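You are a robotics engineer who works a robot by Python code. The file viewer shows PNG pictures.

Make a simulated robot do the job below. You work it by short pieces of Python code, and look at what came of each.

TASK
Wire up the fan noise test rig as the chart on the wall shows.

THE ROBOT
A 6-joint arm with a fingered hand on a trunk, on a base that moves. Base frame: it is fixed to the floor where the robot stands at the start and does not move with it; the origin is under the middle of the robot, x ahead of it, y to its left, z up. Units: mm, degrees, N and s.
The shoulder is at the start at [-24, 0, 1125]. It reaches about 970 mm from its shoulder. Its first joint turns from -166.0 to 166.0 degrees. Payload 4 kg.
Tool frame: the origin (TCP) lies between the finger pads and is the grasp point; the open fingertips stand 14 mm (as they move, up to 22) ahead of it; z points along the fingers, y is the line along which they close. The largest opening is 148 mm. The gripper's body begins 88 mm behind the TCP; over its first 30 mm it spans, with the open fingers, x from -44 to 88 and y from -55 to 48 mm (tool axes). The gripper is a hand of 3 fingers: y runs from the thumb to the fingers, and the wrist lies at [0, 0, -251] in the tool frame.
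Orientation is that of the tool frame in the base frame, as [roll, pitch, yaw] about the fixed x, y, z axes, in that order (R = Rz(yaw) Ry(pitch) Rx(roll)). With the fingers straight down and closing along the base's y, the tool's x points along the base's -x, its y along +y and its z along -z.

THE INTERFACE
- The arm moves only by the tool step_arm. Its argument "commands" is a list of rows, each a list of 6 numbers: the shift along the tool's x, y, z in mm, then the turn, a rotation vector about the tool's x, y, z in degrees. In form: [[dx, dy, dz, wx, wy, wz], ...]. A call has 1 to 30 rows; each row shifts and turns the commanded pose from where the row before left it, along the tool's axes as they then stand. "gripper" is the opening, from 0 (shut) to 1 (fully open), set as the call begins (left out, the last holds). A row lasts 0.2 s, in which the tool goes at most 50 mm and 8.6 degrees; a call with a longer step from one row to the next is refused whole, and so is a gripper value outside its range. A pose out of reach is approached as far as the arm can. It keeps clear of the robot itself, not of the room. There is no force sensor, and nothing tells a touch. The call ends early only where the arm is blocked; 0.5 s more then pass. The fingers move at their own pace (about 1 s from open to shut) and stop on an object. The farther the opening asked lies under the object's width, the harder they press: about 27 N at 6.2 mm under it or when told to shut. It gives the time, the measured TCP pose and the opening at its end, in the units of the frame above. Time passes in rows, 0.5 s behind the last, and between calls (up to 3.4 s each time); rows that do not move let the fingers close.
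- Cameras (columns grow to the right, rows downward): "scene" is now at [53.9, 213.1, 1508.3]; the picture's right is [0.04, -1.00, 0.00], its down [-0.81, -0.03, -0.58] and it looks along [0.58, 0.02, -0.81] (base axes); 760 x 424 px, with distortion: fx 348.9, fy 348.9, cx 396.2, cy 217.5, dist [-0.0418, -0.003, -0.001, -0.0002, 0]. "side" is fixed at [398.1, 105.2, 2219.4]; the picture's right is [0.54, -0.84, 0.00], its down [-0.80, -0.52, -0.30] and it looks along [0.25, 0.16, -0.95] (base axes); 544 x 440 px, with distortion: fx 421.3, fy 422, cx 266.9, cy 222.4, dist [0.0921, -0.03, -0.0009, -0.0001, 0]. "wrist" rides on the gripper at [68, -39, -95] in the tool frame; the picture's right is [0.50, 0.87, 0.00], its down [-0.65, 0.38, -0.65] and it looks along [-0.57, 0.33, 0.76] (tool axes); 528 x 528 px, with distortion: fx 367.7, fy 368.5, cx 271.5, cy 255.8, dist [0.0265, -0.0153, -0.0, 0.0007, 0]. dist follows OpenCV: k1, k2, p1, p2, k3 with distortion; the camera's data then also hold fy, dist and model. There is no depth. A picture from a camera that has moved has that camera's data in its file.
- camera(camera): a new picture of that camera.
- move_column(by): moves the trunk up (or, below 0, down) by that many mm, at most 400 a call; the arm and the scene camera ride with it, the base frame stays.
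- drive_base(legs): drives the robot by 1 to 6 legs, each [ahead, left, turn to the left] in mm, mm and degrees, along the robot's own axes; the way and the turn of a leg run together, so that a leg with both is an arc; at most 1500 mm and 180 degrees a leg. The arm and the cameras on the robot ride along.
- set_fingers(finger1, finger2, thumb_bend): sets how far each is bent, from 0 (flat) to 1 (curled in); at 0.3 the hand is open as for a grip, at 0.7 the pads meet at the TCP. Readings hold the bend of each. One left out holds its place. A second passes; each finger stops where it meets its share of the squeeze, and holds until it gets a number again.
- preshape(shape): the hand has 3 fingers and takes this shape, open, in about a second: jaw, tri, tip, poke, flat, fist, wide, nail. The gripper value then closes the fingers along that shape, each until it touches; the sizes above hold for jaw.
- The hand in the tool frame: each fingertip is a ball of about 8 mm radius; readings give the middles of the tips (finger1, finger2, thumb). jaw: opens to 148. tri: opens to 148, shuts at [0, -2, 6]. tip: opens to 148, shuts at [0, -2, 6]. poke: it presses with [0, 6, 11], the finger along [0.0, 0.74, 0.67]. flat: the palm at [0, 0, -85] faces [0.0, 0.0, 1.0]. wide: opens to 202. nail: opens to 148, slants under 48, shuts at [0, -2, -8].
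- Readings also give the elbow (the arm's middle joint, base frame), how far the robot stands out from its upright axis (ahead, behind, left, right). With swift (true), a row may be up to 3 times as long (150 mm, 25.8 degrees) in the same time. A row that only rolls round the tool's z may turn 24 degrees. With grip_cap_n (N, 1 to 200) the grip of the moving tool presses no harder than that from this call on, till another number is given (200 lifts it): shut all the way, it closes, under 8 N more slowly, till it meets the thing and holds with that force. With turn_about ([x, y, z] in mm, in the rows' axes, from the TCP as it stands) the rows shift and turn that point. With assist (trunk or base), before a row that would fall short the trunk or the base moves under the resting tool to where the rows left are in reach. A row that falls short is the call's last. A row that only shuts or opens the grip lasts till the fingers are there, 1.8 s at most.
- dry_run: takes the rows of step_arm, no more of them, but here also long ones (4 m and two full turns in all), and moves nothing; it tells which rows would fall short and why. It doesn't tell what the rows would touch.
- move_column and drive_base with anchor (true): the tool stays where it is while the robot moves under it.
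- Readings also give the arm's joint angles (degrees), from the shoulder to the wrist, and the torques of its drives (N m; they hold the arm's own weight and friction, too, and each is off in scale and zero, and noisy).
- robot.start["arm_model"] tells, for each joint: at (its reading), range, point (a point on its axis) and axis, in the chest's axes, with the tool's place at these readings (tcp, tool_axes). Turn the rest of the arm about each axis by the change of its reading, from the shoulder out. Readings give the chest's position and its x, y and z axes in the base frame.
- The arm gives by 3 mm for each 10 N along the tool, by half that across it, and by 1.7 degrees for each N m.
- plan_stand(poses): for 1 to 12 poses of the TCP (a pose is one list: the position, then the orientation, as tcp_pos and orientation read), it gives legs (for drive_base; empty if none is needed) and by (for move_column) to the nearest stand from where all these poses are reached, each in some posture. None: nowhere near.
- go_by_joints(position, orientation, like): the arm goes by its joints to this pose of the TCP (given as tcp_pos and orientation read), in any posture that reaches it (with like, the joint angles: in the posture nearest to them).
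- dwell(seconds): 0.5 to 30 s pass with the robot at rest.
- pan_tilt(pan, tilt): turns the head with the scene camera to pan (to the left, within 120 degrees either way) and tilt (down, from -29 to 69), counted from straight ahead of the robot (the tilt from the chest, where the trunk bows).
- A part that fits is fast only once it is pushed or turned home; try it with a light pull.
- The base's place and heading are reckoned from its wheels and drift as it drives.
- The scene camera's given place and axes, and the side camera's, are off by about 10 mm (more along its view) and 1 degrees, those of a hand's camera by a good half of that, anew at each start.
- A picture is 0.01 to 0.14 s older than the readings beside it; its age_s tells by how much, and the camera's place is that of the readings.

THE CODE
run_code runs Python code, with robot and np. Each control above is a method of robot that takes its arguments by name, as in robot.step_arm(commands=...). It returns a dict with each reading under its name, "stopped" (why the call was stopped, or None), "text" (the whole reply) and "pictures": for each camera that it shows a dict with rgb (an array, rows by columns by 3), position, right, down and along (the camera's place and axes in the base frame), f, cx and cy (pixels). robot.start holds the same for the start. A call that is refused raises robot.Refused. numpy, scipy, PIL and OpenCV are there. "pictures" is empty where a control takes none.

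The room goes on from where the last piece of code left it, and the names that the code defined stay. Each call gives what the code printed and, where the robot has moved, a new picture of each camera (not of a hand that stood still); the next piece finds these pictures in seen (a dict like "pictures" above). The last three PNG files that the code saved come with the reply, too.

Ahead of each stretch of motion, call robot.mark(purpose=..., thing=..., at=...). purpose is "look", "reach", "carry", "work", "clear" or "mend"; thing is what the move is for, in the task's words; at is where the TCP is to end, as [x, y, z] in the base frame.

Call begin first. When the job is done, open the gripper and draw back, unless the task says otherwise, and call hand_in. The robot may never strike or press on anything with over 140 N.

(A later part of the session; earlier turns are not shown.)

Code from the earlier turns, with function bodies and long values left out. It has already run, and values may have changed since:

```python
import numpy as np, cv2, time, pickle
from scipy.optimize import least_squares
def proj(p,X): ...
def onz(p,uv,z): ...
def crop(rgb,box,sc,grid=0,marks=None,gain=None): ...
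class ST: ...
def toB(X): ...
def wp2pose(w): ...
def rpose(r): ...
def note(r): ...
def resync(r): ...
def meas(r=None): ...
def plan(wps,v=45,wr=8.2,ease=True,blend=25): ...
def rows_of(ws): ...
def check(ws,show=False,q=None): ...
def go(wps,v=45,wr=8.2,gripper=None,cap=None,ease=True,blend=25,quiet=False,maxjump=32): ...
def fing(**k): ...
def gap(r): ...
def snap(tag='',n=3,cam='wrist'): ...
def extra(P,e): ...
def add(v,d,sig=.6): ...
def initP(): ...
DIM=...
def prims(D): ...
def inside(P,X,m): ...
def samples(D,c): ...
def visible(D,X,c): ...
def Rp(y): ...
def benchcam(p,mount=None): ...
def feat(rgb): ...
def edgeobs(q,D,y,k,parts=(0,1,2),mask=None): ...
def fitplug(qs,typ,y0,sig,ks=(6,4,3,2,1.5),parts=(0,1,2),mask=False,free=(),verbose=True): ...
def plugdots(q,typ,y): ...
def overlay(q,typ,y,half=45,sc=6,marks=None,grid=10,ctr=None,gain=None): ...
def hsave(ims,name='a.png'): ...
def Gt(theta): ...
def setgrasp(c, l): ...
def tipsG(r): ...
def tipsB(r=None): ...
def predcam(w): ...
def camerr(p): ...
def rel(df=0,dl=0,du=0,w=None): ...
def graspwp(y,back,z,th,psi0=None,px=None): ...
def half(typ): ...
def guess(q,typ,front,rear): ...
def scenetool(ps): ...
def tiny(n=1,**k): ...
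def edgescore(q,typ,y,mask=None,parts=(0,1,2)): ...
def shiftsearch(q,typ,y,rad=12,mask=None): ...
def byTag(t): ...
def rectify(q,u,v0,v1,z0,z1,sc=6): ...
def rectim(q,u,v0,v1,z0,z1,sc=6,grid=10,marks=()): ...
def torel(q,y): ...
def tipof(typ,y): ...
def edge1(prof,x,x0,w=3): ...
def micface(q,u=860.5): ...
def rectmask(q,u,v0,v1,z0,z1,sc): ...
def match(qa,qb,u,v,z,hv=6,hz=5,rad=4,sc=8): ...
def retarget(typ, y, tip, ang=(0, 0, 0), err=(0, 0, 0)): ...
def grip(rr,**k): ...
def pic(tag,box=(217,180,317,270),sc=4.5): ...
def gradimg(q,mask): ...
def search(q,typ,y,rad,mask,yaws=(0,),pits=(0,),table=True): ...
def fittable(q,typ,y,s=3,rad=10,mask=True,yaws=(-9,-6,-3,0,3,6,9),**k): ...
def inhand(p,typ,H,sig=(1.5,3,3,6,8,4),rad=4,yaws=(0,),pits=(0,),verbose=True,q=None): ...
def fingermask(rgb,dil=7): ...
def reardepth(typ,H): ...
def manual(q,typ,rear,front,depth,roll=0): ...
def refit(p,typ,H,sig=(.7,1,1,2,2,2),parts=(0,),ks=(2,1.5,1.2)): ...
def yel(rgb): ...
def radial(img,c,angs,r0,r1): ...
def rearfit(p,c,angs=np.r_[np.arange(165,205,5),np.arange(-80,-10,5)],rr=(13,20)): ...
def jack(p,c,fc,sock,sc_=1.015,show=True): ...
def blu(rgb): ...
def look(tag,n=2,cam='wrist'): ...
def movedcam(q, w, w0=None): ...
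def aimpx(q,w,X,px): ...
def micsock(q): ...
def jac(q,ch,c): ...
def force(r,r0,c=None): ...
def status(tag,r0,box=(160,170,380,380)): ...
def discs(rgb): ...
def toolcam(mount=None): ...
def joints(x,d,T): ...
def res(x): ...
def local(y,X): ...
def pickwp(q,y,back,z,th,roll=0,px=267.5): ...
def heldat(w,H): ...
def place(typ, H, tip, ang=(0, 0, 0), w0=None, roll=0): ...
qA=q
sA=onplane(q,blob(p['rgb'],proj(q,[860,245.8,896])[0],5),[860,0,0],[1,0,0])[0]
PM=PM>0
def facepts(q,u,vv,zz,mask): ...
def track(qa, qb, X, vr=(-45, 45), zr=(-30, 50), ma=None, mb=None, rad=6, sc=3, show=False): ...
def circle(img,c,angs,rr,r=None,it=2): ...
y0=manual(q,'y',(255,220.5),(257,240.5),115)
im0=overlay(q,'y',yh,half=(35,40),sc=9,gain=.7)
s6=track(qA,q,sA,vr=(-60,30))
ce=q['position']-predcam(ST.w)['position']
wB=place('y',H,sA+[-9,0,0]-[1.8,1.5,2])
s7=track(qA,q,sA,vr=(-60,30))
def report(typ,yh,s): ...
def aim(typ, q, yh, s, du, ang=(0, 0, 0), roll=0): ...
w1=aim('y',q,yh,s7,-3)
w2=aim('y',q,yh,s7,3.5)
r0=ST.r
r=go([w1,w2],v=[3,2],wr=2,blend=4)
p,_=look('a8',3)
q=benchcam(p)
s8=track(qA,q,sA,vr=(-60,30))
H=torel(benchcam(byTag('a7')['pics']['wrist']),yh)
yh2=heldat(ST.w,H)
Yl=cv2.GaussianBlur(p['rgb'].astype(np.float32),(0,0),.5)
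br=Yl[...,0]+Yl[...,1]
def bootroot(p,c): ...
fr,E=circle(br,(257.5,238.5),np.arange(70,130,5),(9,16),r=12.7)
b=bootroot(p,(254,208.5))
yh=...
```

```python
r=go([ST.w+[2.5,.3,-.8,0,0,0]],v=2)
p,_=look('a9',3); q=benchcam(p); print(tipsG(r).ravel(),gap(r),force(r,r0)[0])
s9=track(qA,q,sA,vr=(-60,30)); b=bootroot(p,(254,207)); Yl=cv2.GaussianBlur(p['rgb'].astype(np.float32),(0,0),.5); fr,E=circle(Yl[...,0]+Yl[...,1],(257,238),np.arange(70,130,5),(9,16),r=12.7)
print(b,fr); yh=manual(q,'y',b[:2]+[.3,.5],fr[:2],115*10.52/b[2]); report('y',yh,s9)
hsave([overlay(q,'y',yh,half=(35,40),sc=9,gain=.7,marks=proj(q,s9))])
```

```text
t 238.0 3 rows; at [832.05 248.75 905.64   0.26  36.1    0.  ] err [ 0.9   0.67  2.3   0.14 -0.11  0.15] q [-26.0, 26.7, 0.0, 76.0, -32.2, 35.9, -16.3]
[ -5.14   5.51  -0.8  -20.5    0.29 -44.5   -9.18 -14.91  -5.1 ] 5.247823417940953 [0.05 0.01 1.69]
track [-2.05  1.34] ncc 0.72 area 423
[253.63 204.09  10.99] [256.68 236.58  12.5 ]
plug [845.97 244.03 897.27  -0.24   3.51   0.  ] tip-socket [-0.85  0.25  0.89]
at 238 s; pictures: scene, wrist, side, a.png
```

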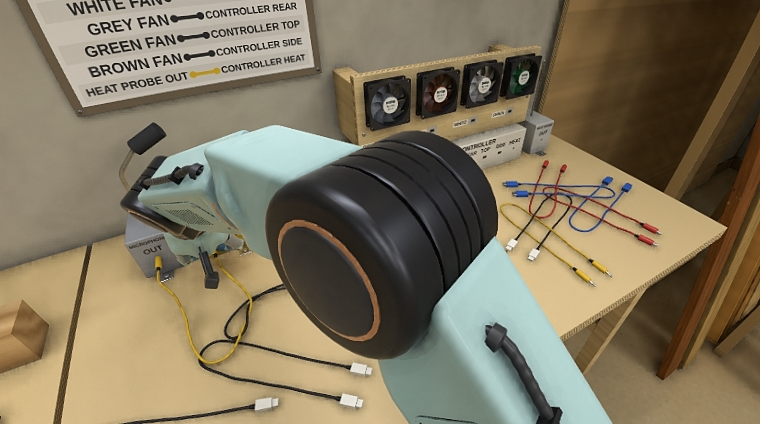

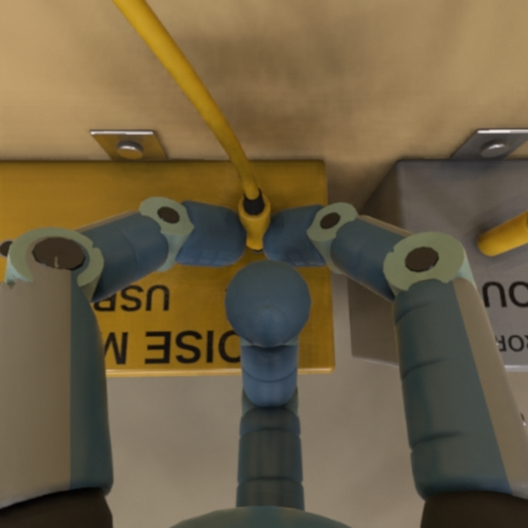

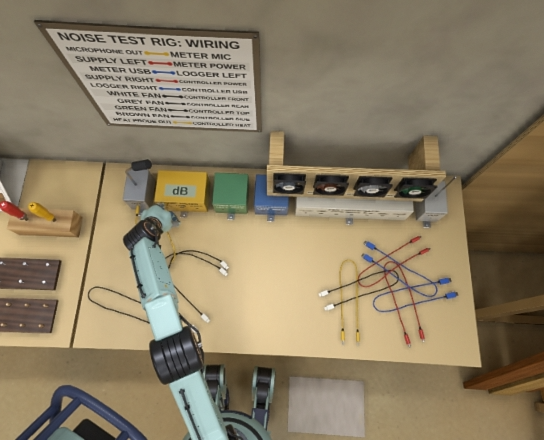

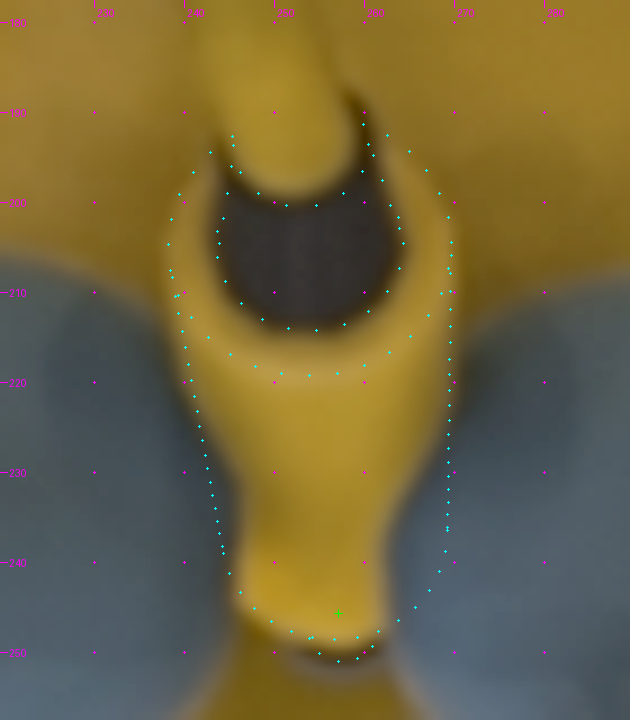

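```python
robot.mark(purpose='clear',thing='yellow plug in METER MIC',at=ST.p.tolist())
r=fing(finger1=0.62,thumb_bend=0.57)
p,_=look('a10',1); q=benchcam(p)
crop(p['rgb'],(190,160,330,280),7,grid=10,gain=.7,marks=proj(q,s9+np.array([[0,0,0],[-13,0,0],[-42,0,0]]))).save('a.png')
```

```text
bend [0.63, 1.0, 0.57] tips [-10.01  19.06   4.9  -20.5    0.29 -44.5  -10.99 -19.64  -4.5 ] gap 23.8
at 239 s; pictures: scene, wrist, side, a.png
```

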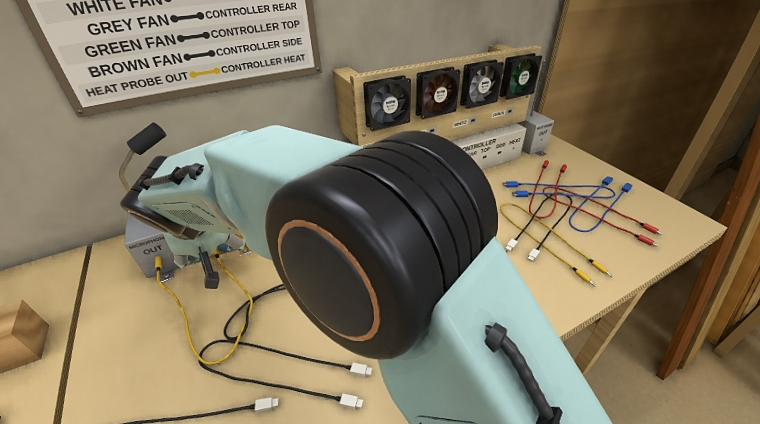

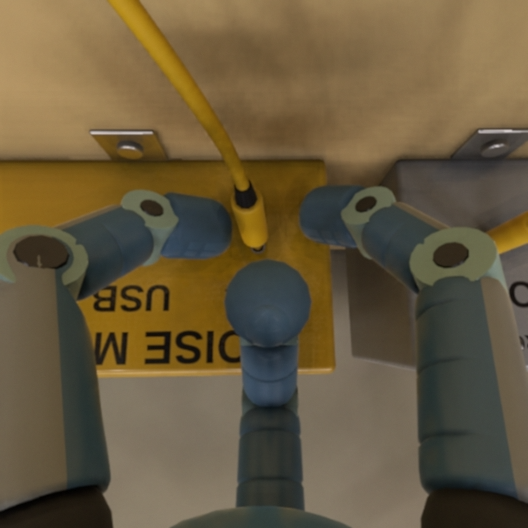

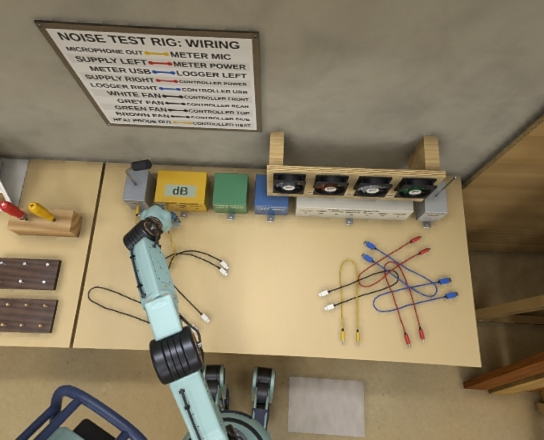

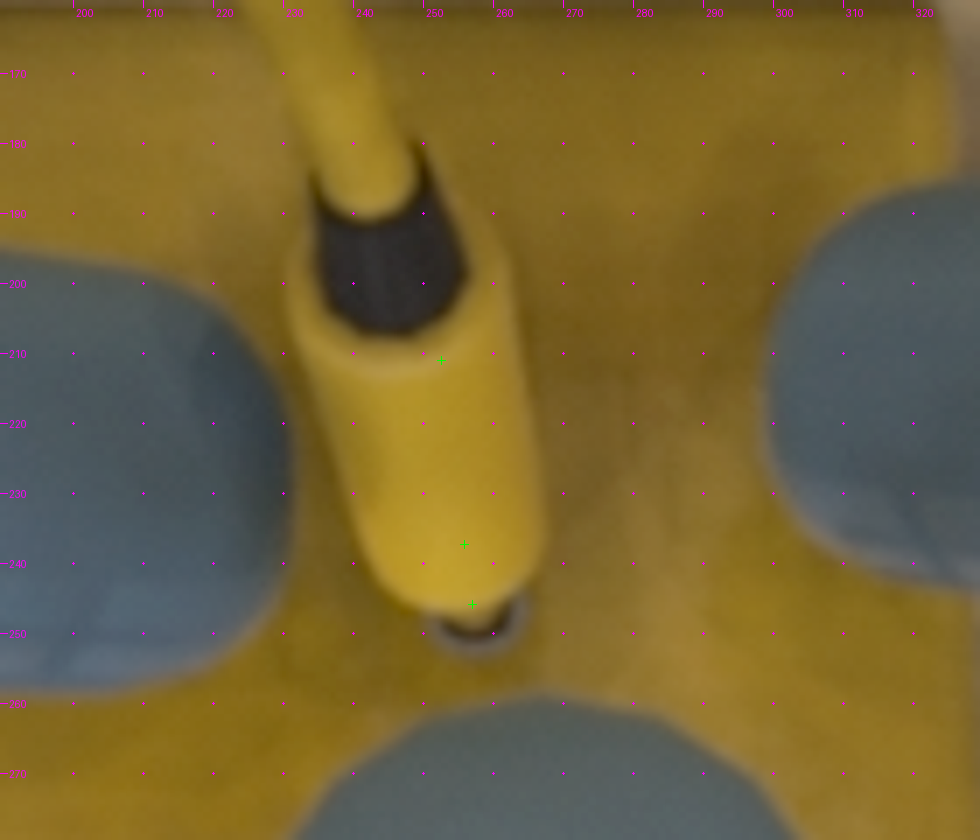

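```python
p,_=look('a11',3); q=benchcam(p); s=track(qA,q,sA,vr=(-60,30)); b=bootroot(p,(245.5,198)); print(b)
yh=manual(q,'y',b[:2]+[.2,.5],(254.3,234.3),115*10.52/b[2]); report('y',yh,s)
def bootend(typ,yh): return yh[:3]-Rp(yh)[:,0]*(DIM[typ]['L']+7.5)
BE=bootend('y',yh)-s; print('boot end rel. socket',BE); BE[0]=-(28.8+13.2+7.5-1)
sW=s-(q['position']-predcam(ST.w)['position'])  # in commanded coordinates
def ready(sW,BE,psi=0,th=50):
    w=ST.w.copy(); go([w+[-8,0,14,0,0,0],w+[-36,0,30,0,2,0]],v=[10,20],blend=6,quiet=True)
    setgrasp([6.5,0,7],[0,1,0])
    h=np.r_[sW+BE+[-19,0,19],psi,th,0]; robot.mark(purpose='reach',thing=ST.thing+': its end, to press it home',at=wp2pose(h-[0,0,20,0,0,0])[0].tolist())
    go([h],v=12,wr=4,gripper=(2*21-16)/148,cap=200)
    return fing(finger1=.73,finger2=.72,thumb_bend=.73)
ST.thing='yellow plug in METER MIC'
r=ready(sW,BE); r0=r
p,_=look('a12',2); q=benchcam(p); s12=track(qA,q,sA,vr=(-60,30))
C=toB(ST.p+ST.R@ST.c)+q['position']-predcam(ST.w)['position']; print(C-s12)
crop(p['rgb'],(190,150,350,330),5,grid=10,gain=.7,marks=np.r_[proj(q,s12+BE),proj(q,C)]).save('a.png')
```

```text
track [-1.95  1.3 ] ncc 0.73 area 423
[245.36 197.03  11.12]
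plug [844.31 243.23 896.82   2.92   5.97   0.  ] tip-socket [-2.58  0.07  1.03]
boot end rel. socket [-51.74  -2.43  -4.11]
t 242.1 5 rows; at [791.22 242.42 909.11   0.    50.     0.  ] err [ 0.88 -0.62  1.45  0.12 -0.14  0.24] q [-30.3, 16.1, 0.0, 102.0, -84.0, 25.7, 37.8]
bend [0.71, 0.71, 0.7] tips [-3.73  7.35  1.8   7.39  0.    2.1  -2.76 -4.99  2.2 ] gap -3.6 
track [-0.87  1.61] ncc 0.74 area 379
[-65.77  -1.75  15.2 ]
at 243 s; pictures: scene, wrist, side, a.png
```

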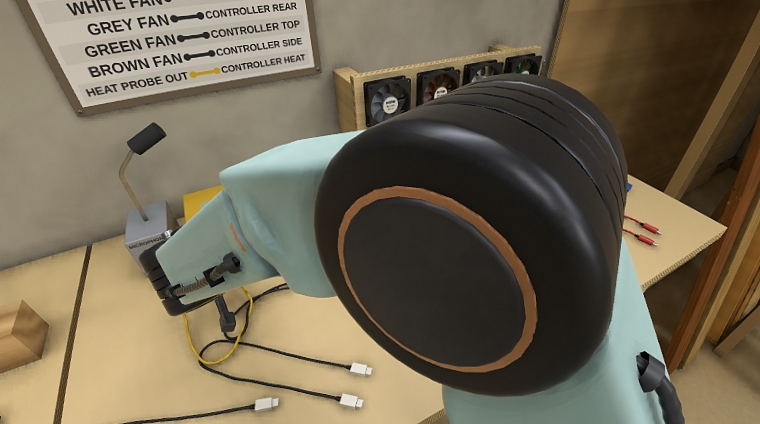

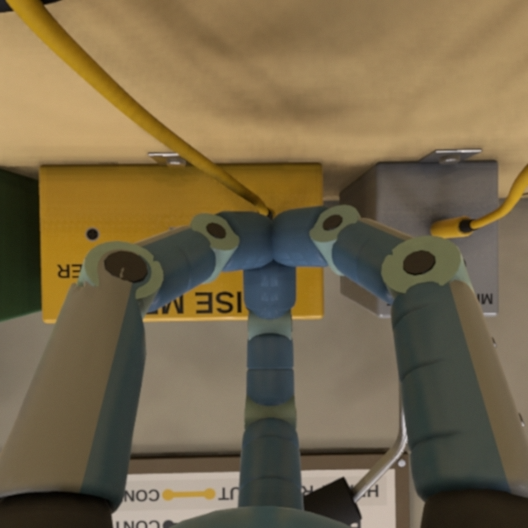

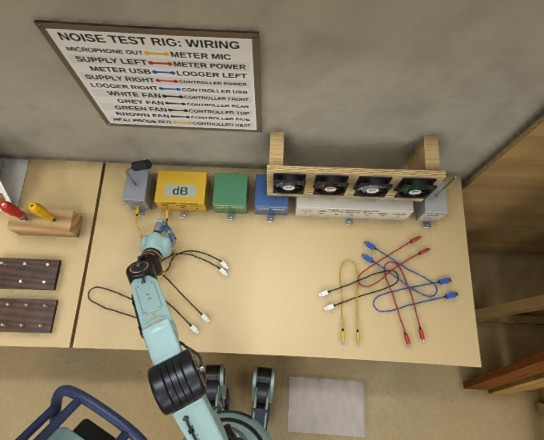

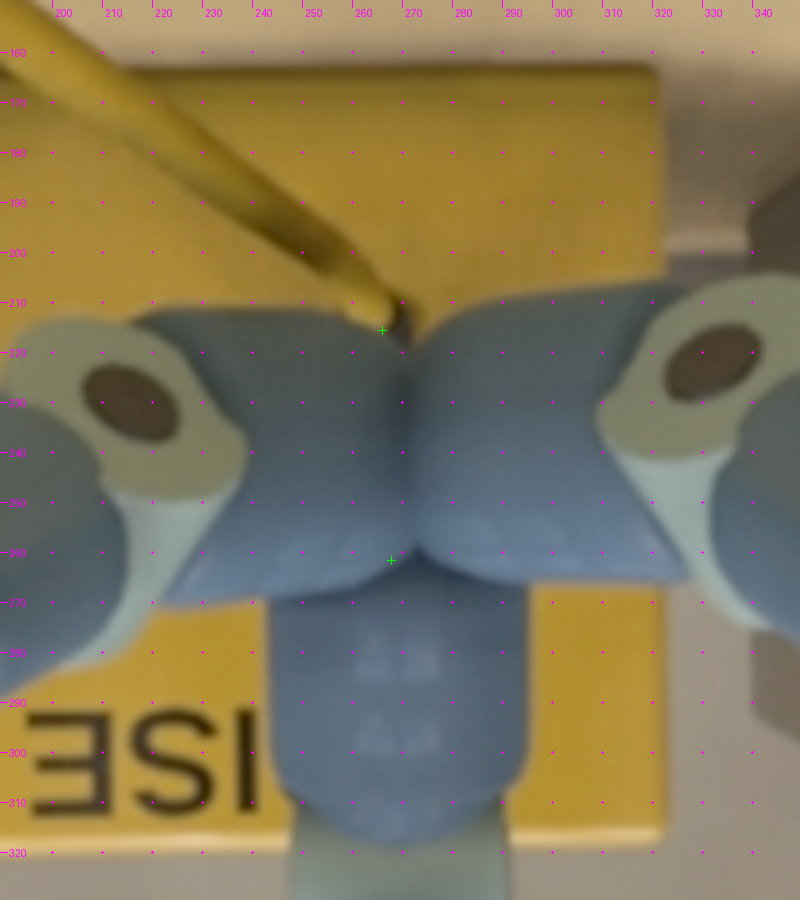

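```python
w0=ST.w.copy(); D=lambda a,b,c:w0+[a,b,c,0,0,0]
robot.mark(purpose='work',thing='yellow plug into METER MIC',at=wp2pose(D(33,.5,-19))[0].tolist())
r=go([D(1,-1.7,-20),D(6,-1.7,-23),D(11,-1.7,-23),D(16,.3,-19.5),D(24,.6,-19)],v=[10,4,3,3,3],blend=4)
p,q=status('a13',r0); s13=track(qA,q,sA,vr=(-60,30)); print(s13)
```

```text
t 246.1 12 rows; at [815.22 243.02 890.11   0.    50.     0.  ] err [ 2.59  0.12  1.05  0.12 -0.14  0.24] q [-28.7, 20.3, 0.0, 98.1, -85.0, 24.3, 38.1]
tips(cam) [809.51 249.36 886.45 818.05 241.57 895.86 810.44 236.66 887.25] hand [-3.85  7.53  4.4   8.85 -0.26  4.9  -2.64 -5.17  4.6 ] cam [676.36 242.96 888.42] F [-1.1   0.06  1.28]
track [-2.02  1.1 ] ncc 0.64 area 806
[860.   243.76 896.95]
at 246 s; pictures: scene, wrist, side, a.png
```

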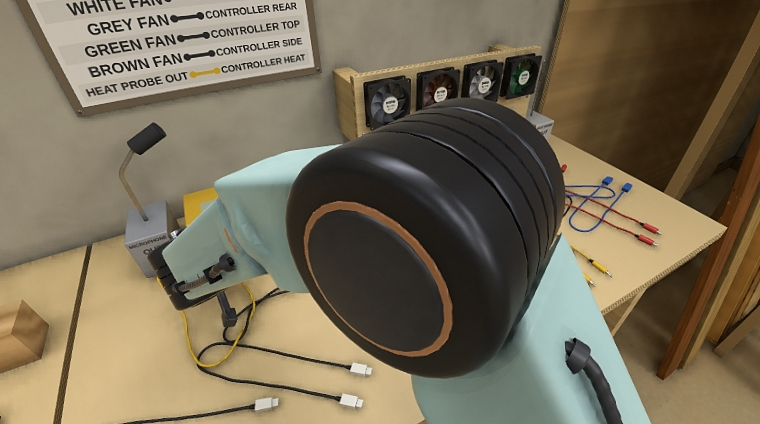

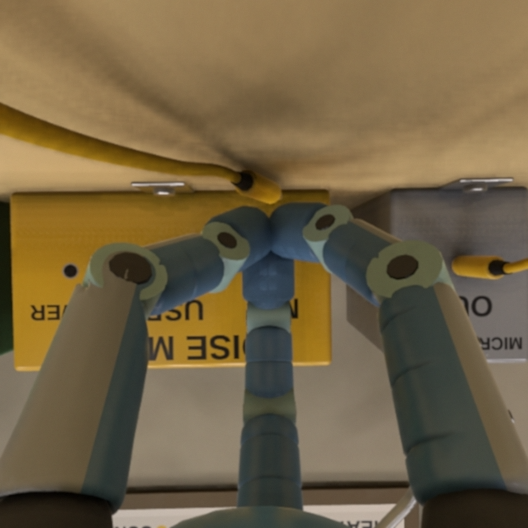

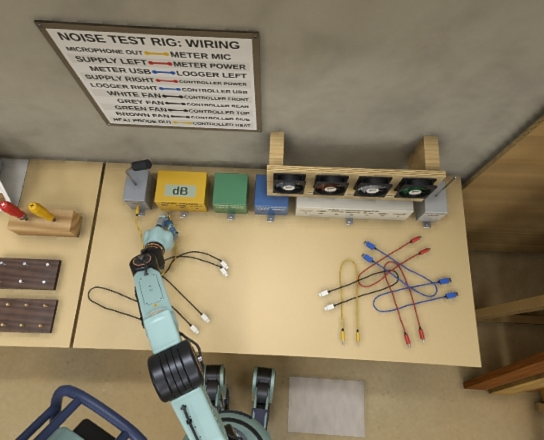

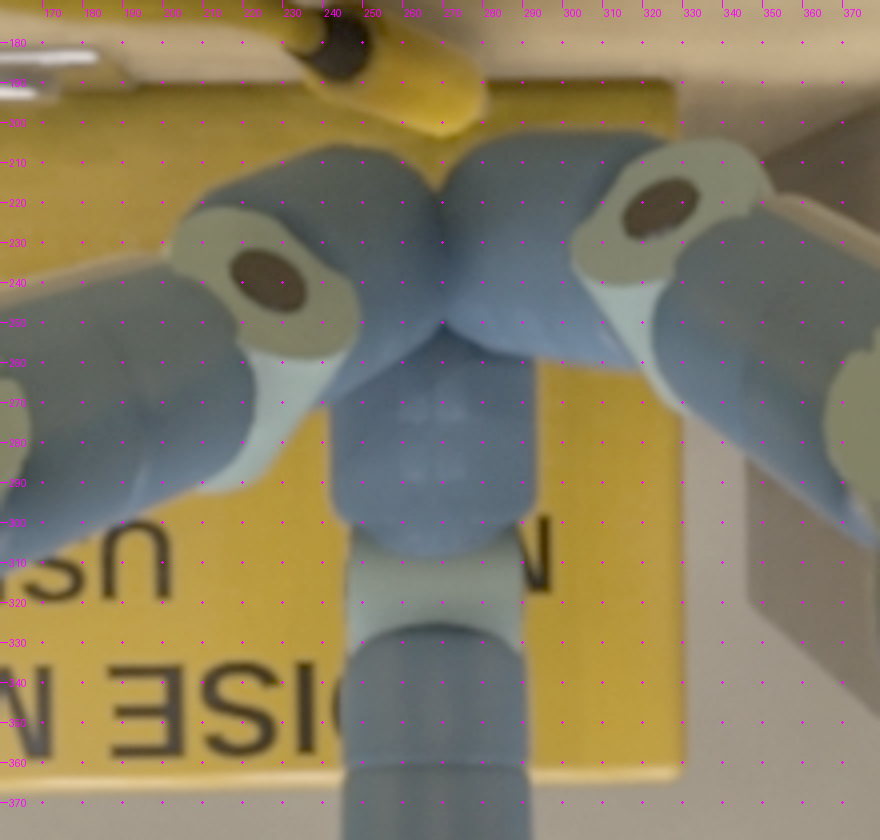

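```python
p,_=look('a14',3); q=benchcam(p)
y=guess(q,'y',(270,193),(245,181)); print(y); y=fittable(q,'y',y,rad=4,s=6)
overlay(q,'y',y,half=(60,35),sc=8,gain=.7).save('a.png')
setgrasp([-6.5,0,-7],[0,1,0]); print(ST.w, onz(q,[(131,184),(184,184),(158,189)],ST.zt+2))
```

```text
[844.78 242.4  862.3   17.37   0.     0.  ]
fit y [838.24 243.12 863.28  19.56  -0.22   0.  ] +- [3.25 0.25 0.5  0.9  0.47 0.01] n [96] med 0.24 
[796.14 243.02 889.15   0.    50.     0.  ] [[834.88 183.34 859.6 ]
 [835.97 205.71 859.6 ]
 [848.15 190.78 859.6 ]]
at 246 s; pictures: a.png
```

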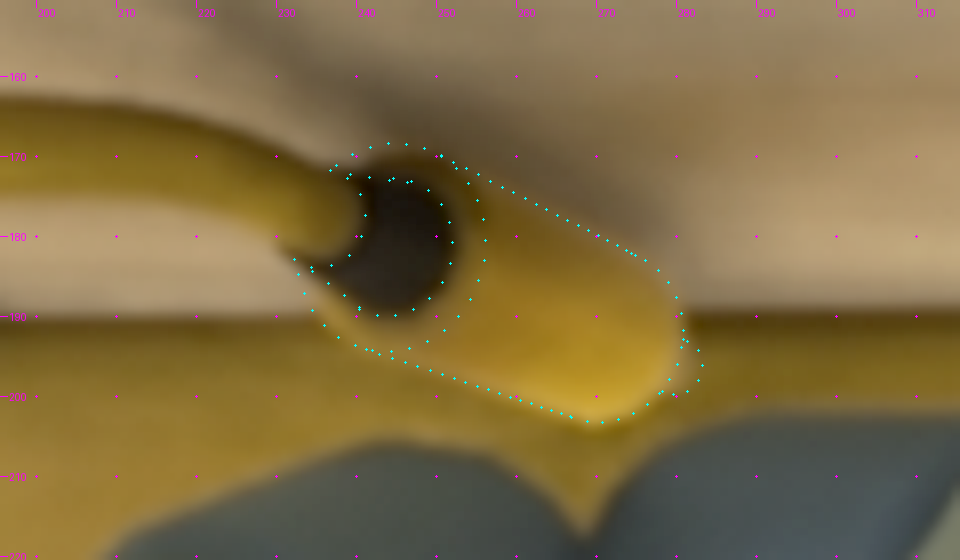

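```python
y[0]+=3; y[2]=862.3
g=graspwp(y,19,869.5,36); hov=rel(-22,0,27,g); print(g,hov)
robot.mark(purpose='mend',thing='yellow plug that fell in front of METER MIC',at=wp2pose(g)[0].tolist())
r=go([ST.w+[-3,0,8,2,-2,0],hov],v=15,wr=6,gripper=(2*19-16)/148,cap=200,blend=8)
r=fing(finger2=1.0)
p,_=look('a15',2); q=benchcam(p); y=fittable(q,'y',y,rad=8)
hsave([overlay(q,'y',y,half=(110,70),sc=5)])
```

```text
[823.34 236.75 869.5   19.56  36.     0.  ] [802.61 229.39 896.5   19.56  36.     0.  ]
t 247.8 6 rows; at [802.61 229.39 896.5   19.56  36.     0.  ] err [ 3.08 -1.39  2.05  0.04 -0.03 -0.05] q [-20.2, 20.7, 0.0, 87.4, -7.4, 24.3, -56.5]
bend [0.7, 0.97, 0.57] tips [ -9.62  15.14  -7.9  -17.63  -0.33 -40.7   -9.66 -16.94  -8.3 ] gap 16.1 
fit y [840.7  243.24 863.88  20.34  -0.07  -0.  ] +- [1.99 0.74 0.87 0.41 0.39 0.01] n [99] med 0.23
at 249 s; pictures: scene, wrist, side, a.png
```

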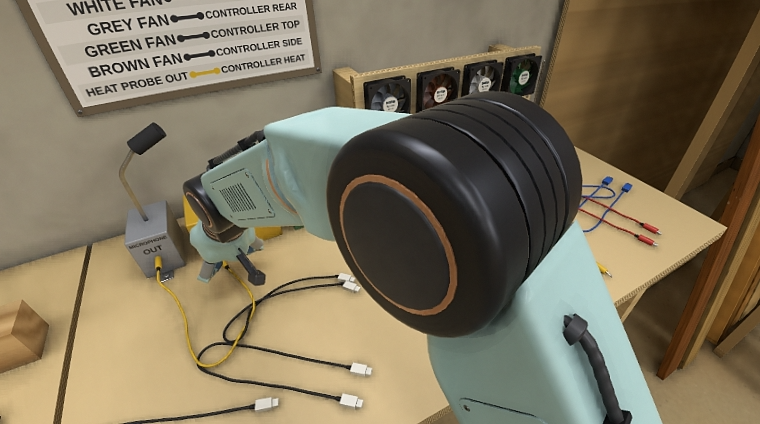

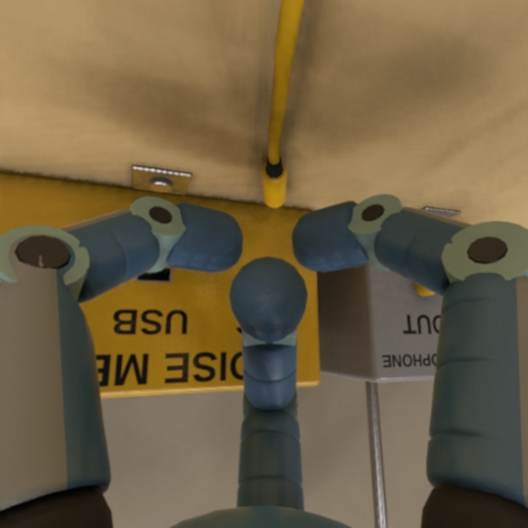

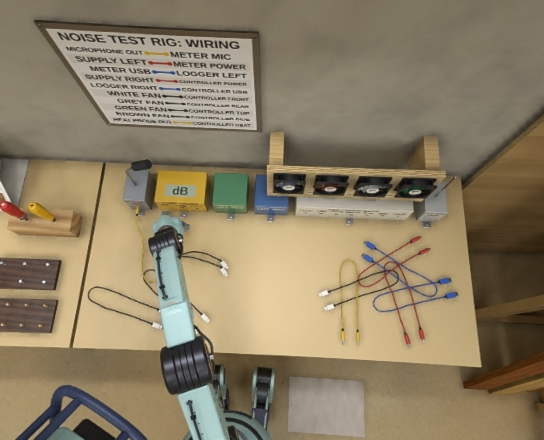

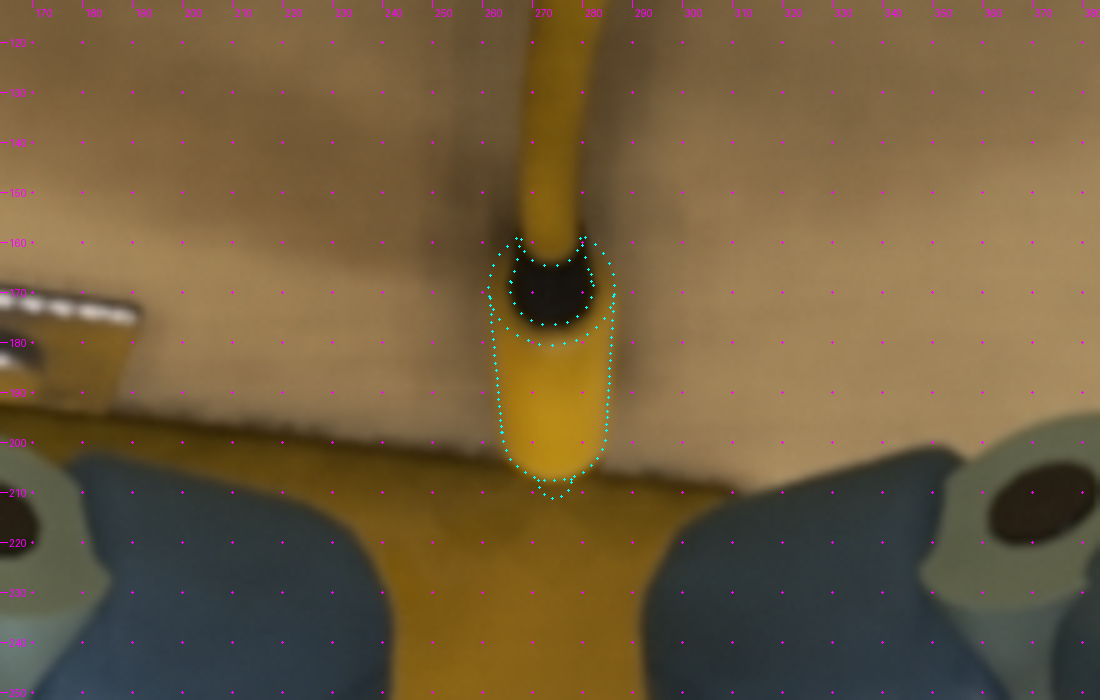

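```python
g=pickwp(q,y,18.5,869.6,36); print(g); r0=ST.r
r=go([rel(-4,0,9,g),g],v=[14,4],cap=9,blend=8); print(force(r,r0)[0])
p,_=look('a16',1); q=benchcam(p); y=fittable(q,'y',y,rad=4); im0=overlay(q,'y',y,half=(60,45),sc=6)
if abs(proj(q,y[:3]-20*Rp(y)[:,0])[0,0]-267.5)<6:
    r=fing(finger1=0.8,thumb_bend=0.68); print(force(r,r0)[0])
im0.save('a.png')
```

```text
[819.97 238.26 869.6   20.34  36.     0.  ]
t 250.6 6 rows; at [819.97 238.26 869.6   20.34  36.     0.  ] err [ 2.01 -1.17  1.43 -0.34  0.05 -0.1 ] q [-20.3, 25.2, 0.0, 84.4, -7.3, 22.8, -56.8]
[-0.83 -0.74  0.95]
fit y [840.37 241.97 862.55  19.93   0.04   0.  ] +- [1.46 0.53 0.41 0.41 0.35 0.01] n [98] med 0.23 
bend [0.71, 1.0, 0.67] tips [ -5.98  13.04  -3.4  -20.87   0.85 -46.    -5.04  -8.52   0.1 ] gap 5.9 
[ 0.11  1.06 -3.43]
at 252 s; pictures: scene, wrist, side, a.png
```

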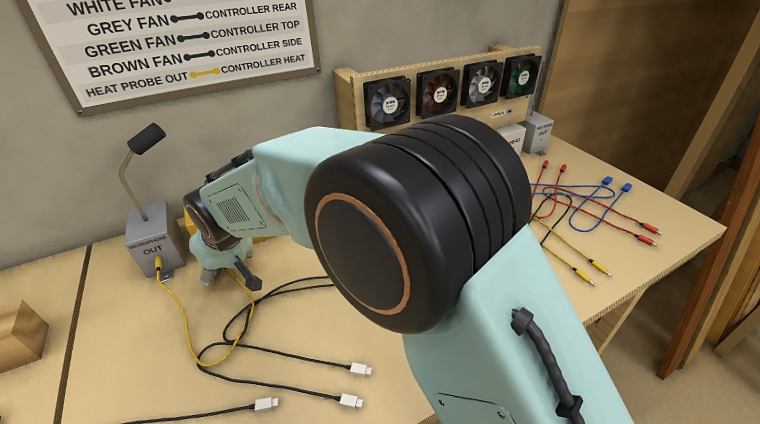

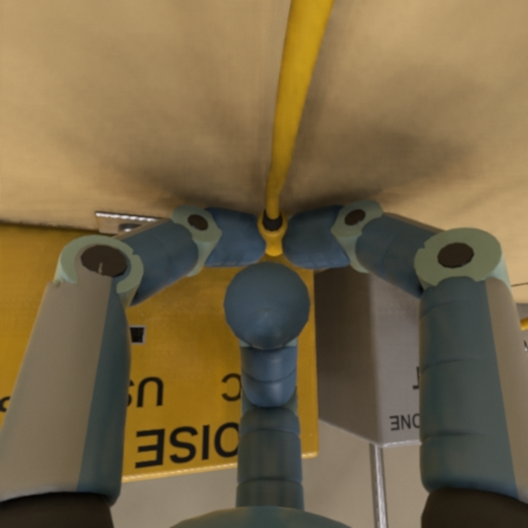

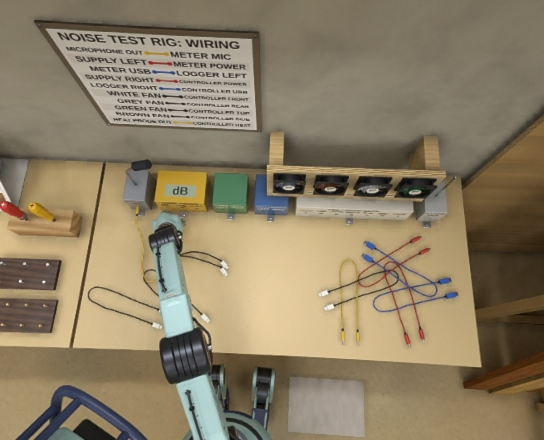

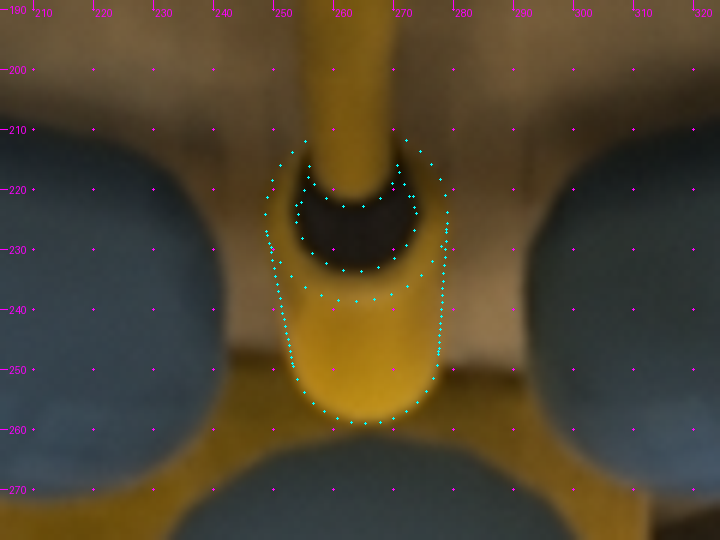

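```python
w=np.array([813,242.5,904,-3,36,0]); robot.mark(purpose='carry',thing='yellow plug to METER MIC',at=wp2pose(w+[16,0,0,0,0,0])[0].tolist())
r=go([ST.w+[-2,0,9,0,0,0],w],v=[6,12],wr=5,blend=10,cap=12); print(tipsG(r).ravel(),gap(r))
r=fing(finger1=0.82)
```

```text
t 254.0 8 rows; at [813.  242.5 904.   -3.   36.    0. ] err [2.31 1.11 1.19 0.   0.33 0.12] q [-27.1, 24.6, 0.0, 80.3, -37.5, 36.0, -7.7]
[-10.27   8.01  -0.6  -20.87   0.85 -46.    -2.28  -2.95  -3.5 ] -2.1284463739637296
bend [0.71, 1.0, 0.69] tips [ -6.56   7.83  -1.3  -20.87   0.85 -46.    -2.28  -2.95  -3.5 ] gap -4.2
at 255 s; pictures: scene, wrist, side
```

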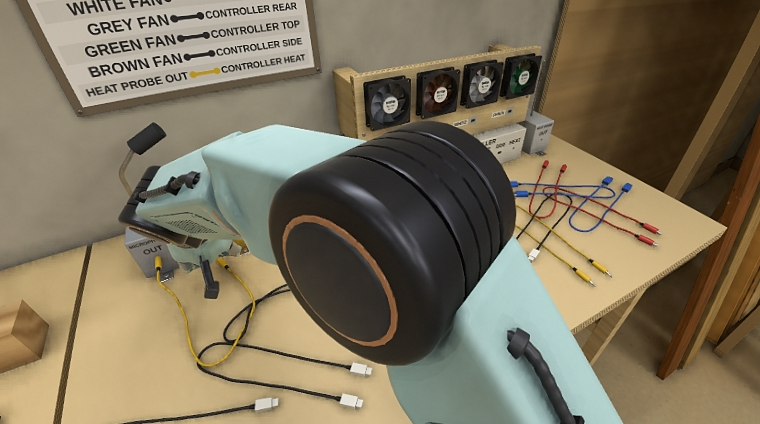

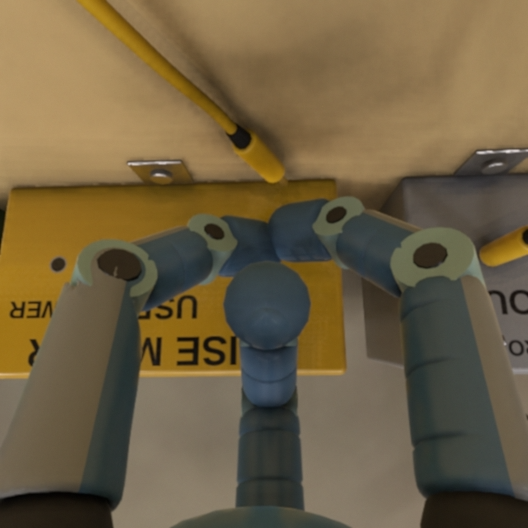

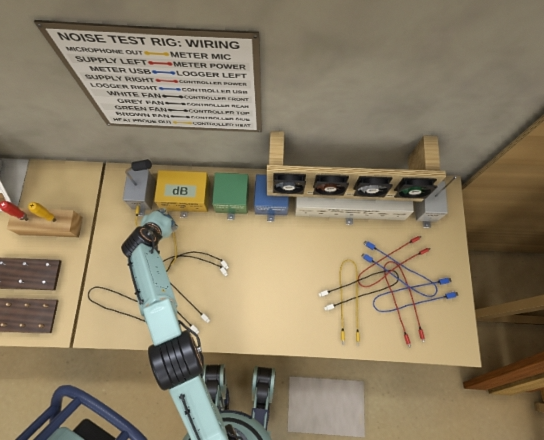

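```python
p,_=look('a17',4); q=benchcam(p); s=track(qA,q,sA,vr=(-60,30))
crop(p['rgb'],(235,190,305,275),11,grid=10,gain=.7,marks=proj(q,s)).save('a.png')
```

```text
track [-1.54  0.84] ncc 0.70 area 913
at 255 s; pictures: a.png
```

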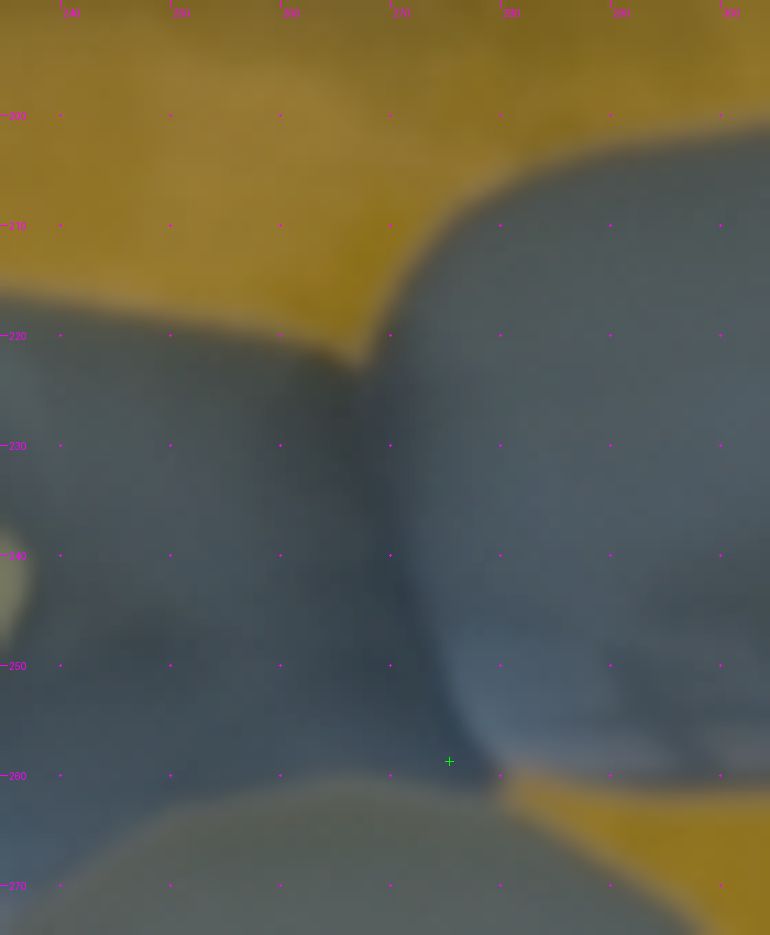

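```python
y=guess(q,'y',(274,173),(240,137)); y=fittable(q,'y',y,rad=4,s=4); im0=overlay(q,'y',y,half=(45,40),sc=7)
g=graspwp(y,19,869.5,35); hov=rel(-24,0,27,g); print(g,hov)
robot.mark(purpose='mend',thing='yellow plug that slipped out in front of METER MIC',at=wp2pose(g)[0].tolist())
r=go([ST.w+[-24,-6,0,8,0,0]],v=14,wr=6,cap=200,quiet=True)
r=go([(ST.w+hov)/2+[-3,0,0,0,0,0]],v=4,wr=4,gripper=(2*22-16)/148,quiet=True); print(tipsG(r).ravel())
r=go([hov],v=4,wr=4,gripper=(2*18-16)/148); print(tipsG(r).ravel())
r=fing(finger2=1.0)
p,_=look('a18',2); q=benchcam(p); y=fittable(q,'y',y,rad=8)
hsave([im0,overlay(q,'y',y,half=(90,60),sc=5)])
```

```text
fit y [842.79 244.76 862.55  20.52  -0.13   0.  ] +- [1.54 0.18 0.77 0.6  0.47 0.01] n [104] med 0.31 
[824.99 238.1  869.5   20.52  35.     0.  ] [802.52 229.68 896.5   20.52  35.     0.  ]
[-11.03  19.3   -8.    21.99  -0.11  -8.   -11.05 -19.14  -7.4 ]
t 258.9 5 rows; at [802.52 229.68 896.5   20.52  35.     0.  ] err [2.31 1.87 0.75 0.03 0.33 0.09] q [-20.2, 20.8, 0.0, 87.0, -5.5, 25.1, -59.1]
[ -8.26  16.09  -7.5   17.29   0.75  -7.6   -8.58 -16.06  -7.5 ]
bend [0.7, 0.95, 0.58] tips [ -8.26  16.09  -7.5  -15.7    0.4  -39.2   -8.58 -16.06  -7.5 ] gap 16.2 
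fit y [840.51 244.16 862.37  20.91  -0.13  -0.  ] +- [0.9  0.37 0.35 0.41 0.42 0.01] n [100] med 0.20
at 260 s; pictures: scene, wrist, side, a.png
```

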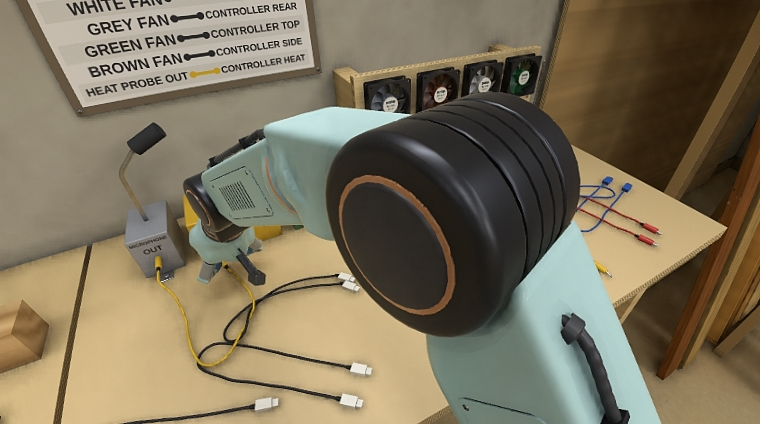

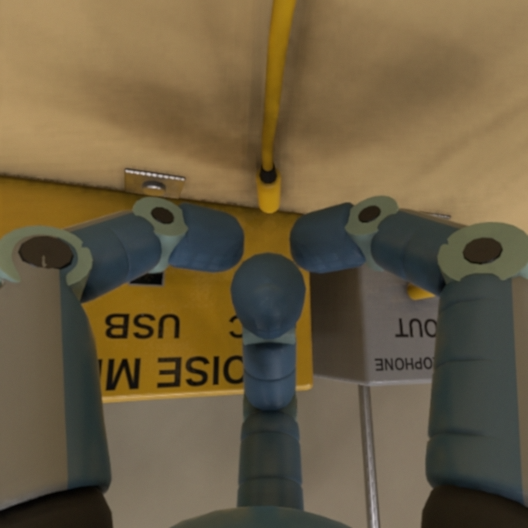

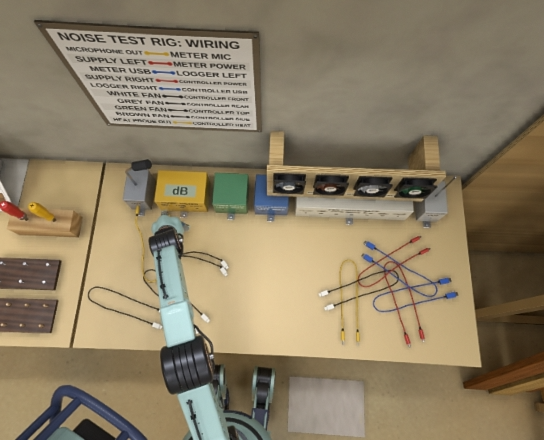

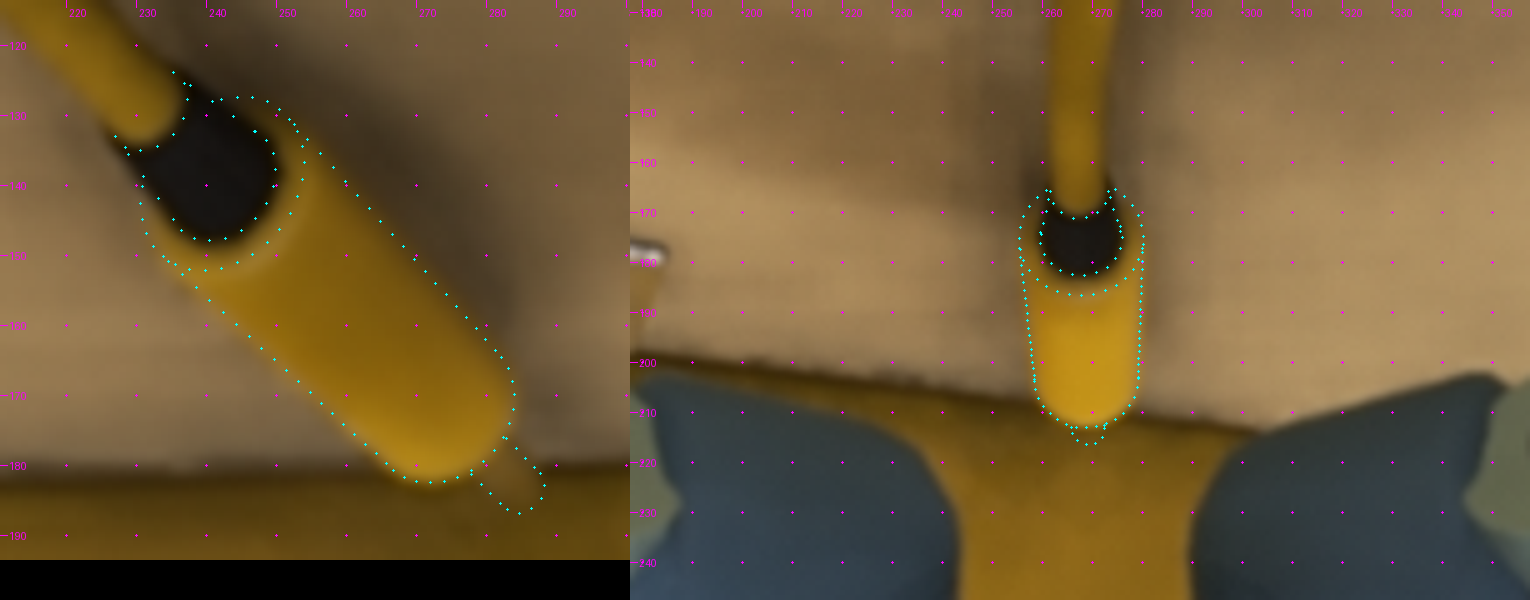

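```python
g=pickwp(q,y,19,868.7,33,px=267); print(g); r0=ST.r
r=go([rel(-4,0,9,g),g],v=[14,4],cap=7,blend=8); print(force(r,r0)[0])
p,_=look('a19',1); q=benchcam(p); y=fittable(q,'y',y,rad=4); im0=overlay(q,'y',y,half=(60,45),sc=6)
if abs(proj(q,y[:3]-20*Rp(y)[:,0])[0,0]-267)<6:
    r=fing(finger1=0.8,thumb_bend=0.68); print(force(r,r0)[0])
im0.save('a.png')
```

```text
[821.05 237.02 868.7   20.91  33.     0.  ]
t 261.6 6 rows; at [821.05 237.02 868.7   20.91  33.     0.  ] err [ 1.37  1.19  1.12 -0.    0.04  0.31] q [-20.0, 26.4, 0.0, 81.2, -4.1, 27.6, -60.7]
[-0.9  -0.47  0.89]
fit y [842.28 245.4  862.61  20.93   0.04   0.  ] +- [1.71 0.68 0.6  0.44 0.37 0.01] n [87] med 0.24 
bend [0.72, 1.0, 0.65] tips [ -6.21  12.25  -7.6  -19.56  -0.48 -46.1   -5.63  -8.76  -1.6 ] gap 5.8 
[-1.14  0.47 -1.6 ]
at 263 s; pictures: scene, wrist, side, a.png
```

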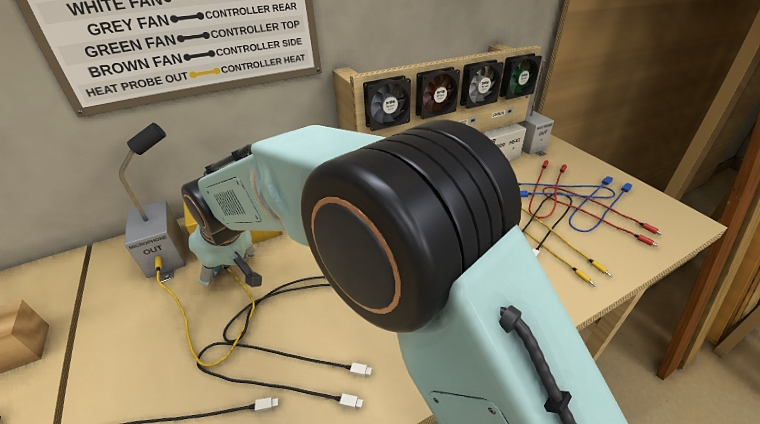

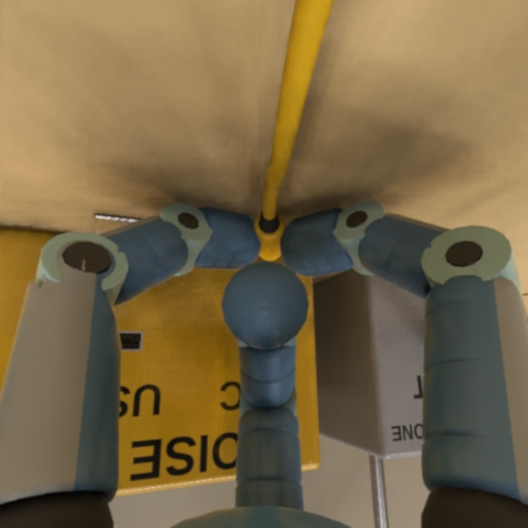

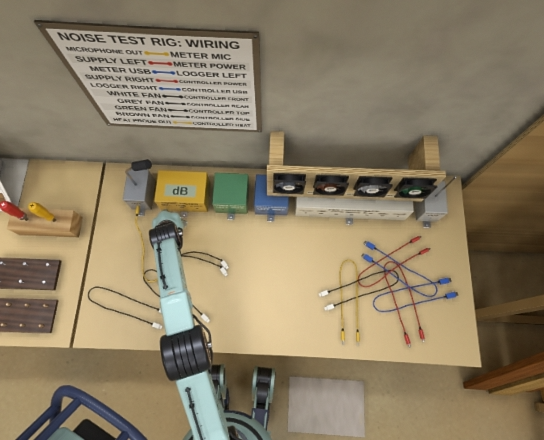

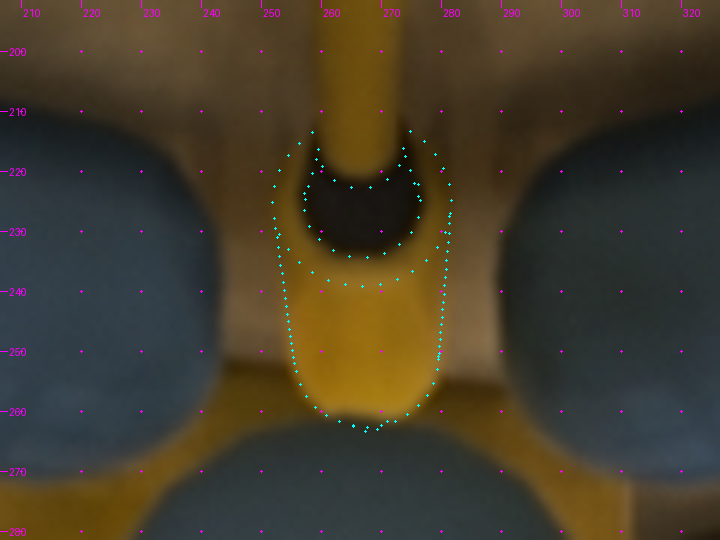

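```python
p,_=look('a20',2); q=benchcam(p)
hsave([crop(p['rgb'],(220,195,320,285),7,grid=10,gain=.6),crop(byTag('a3')['pics']['wrist']['rgb'],(210,195,310,285),7,grid=10,gain=.6)])
```

```text
at 263 s; pictures: a.png
```

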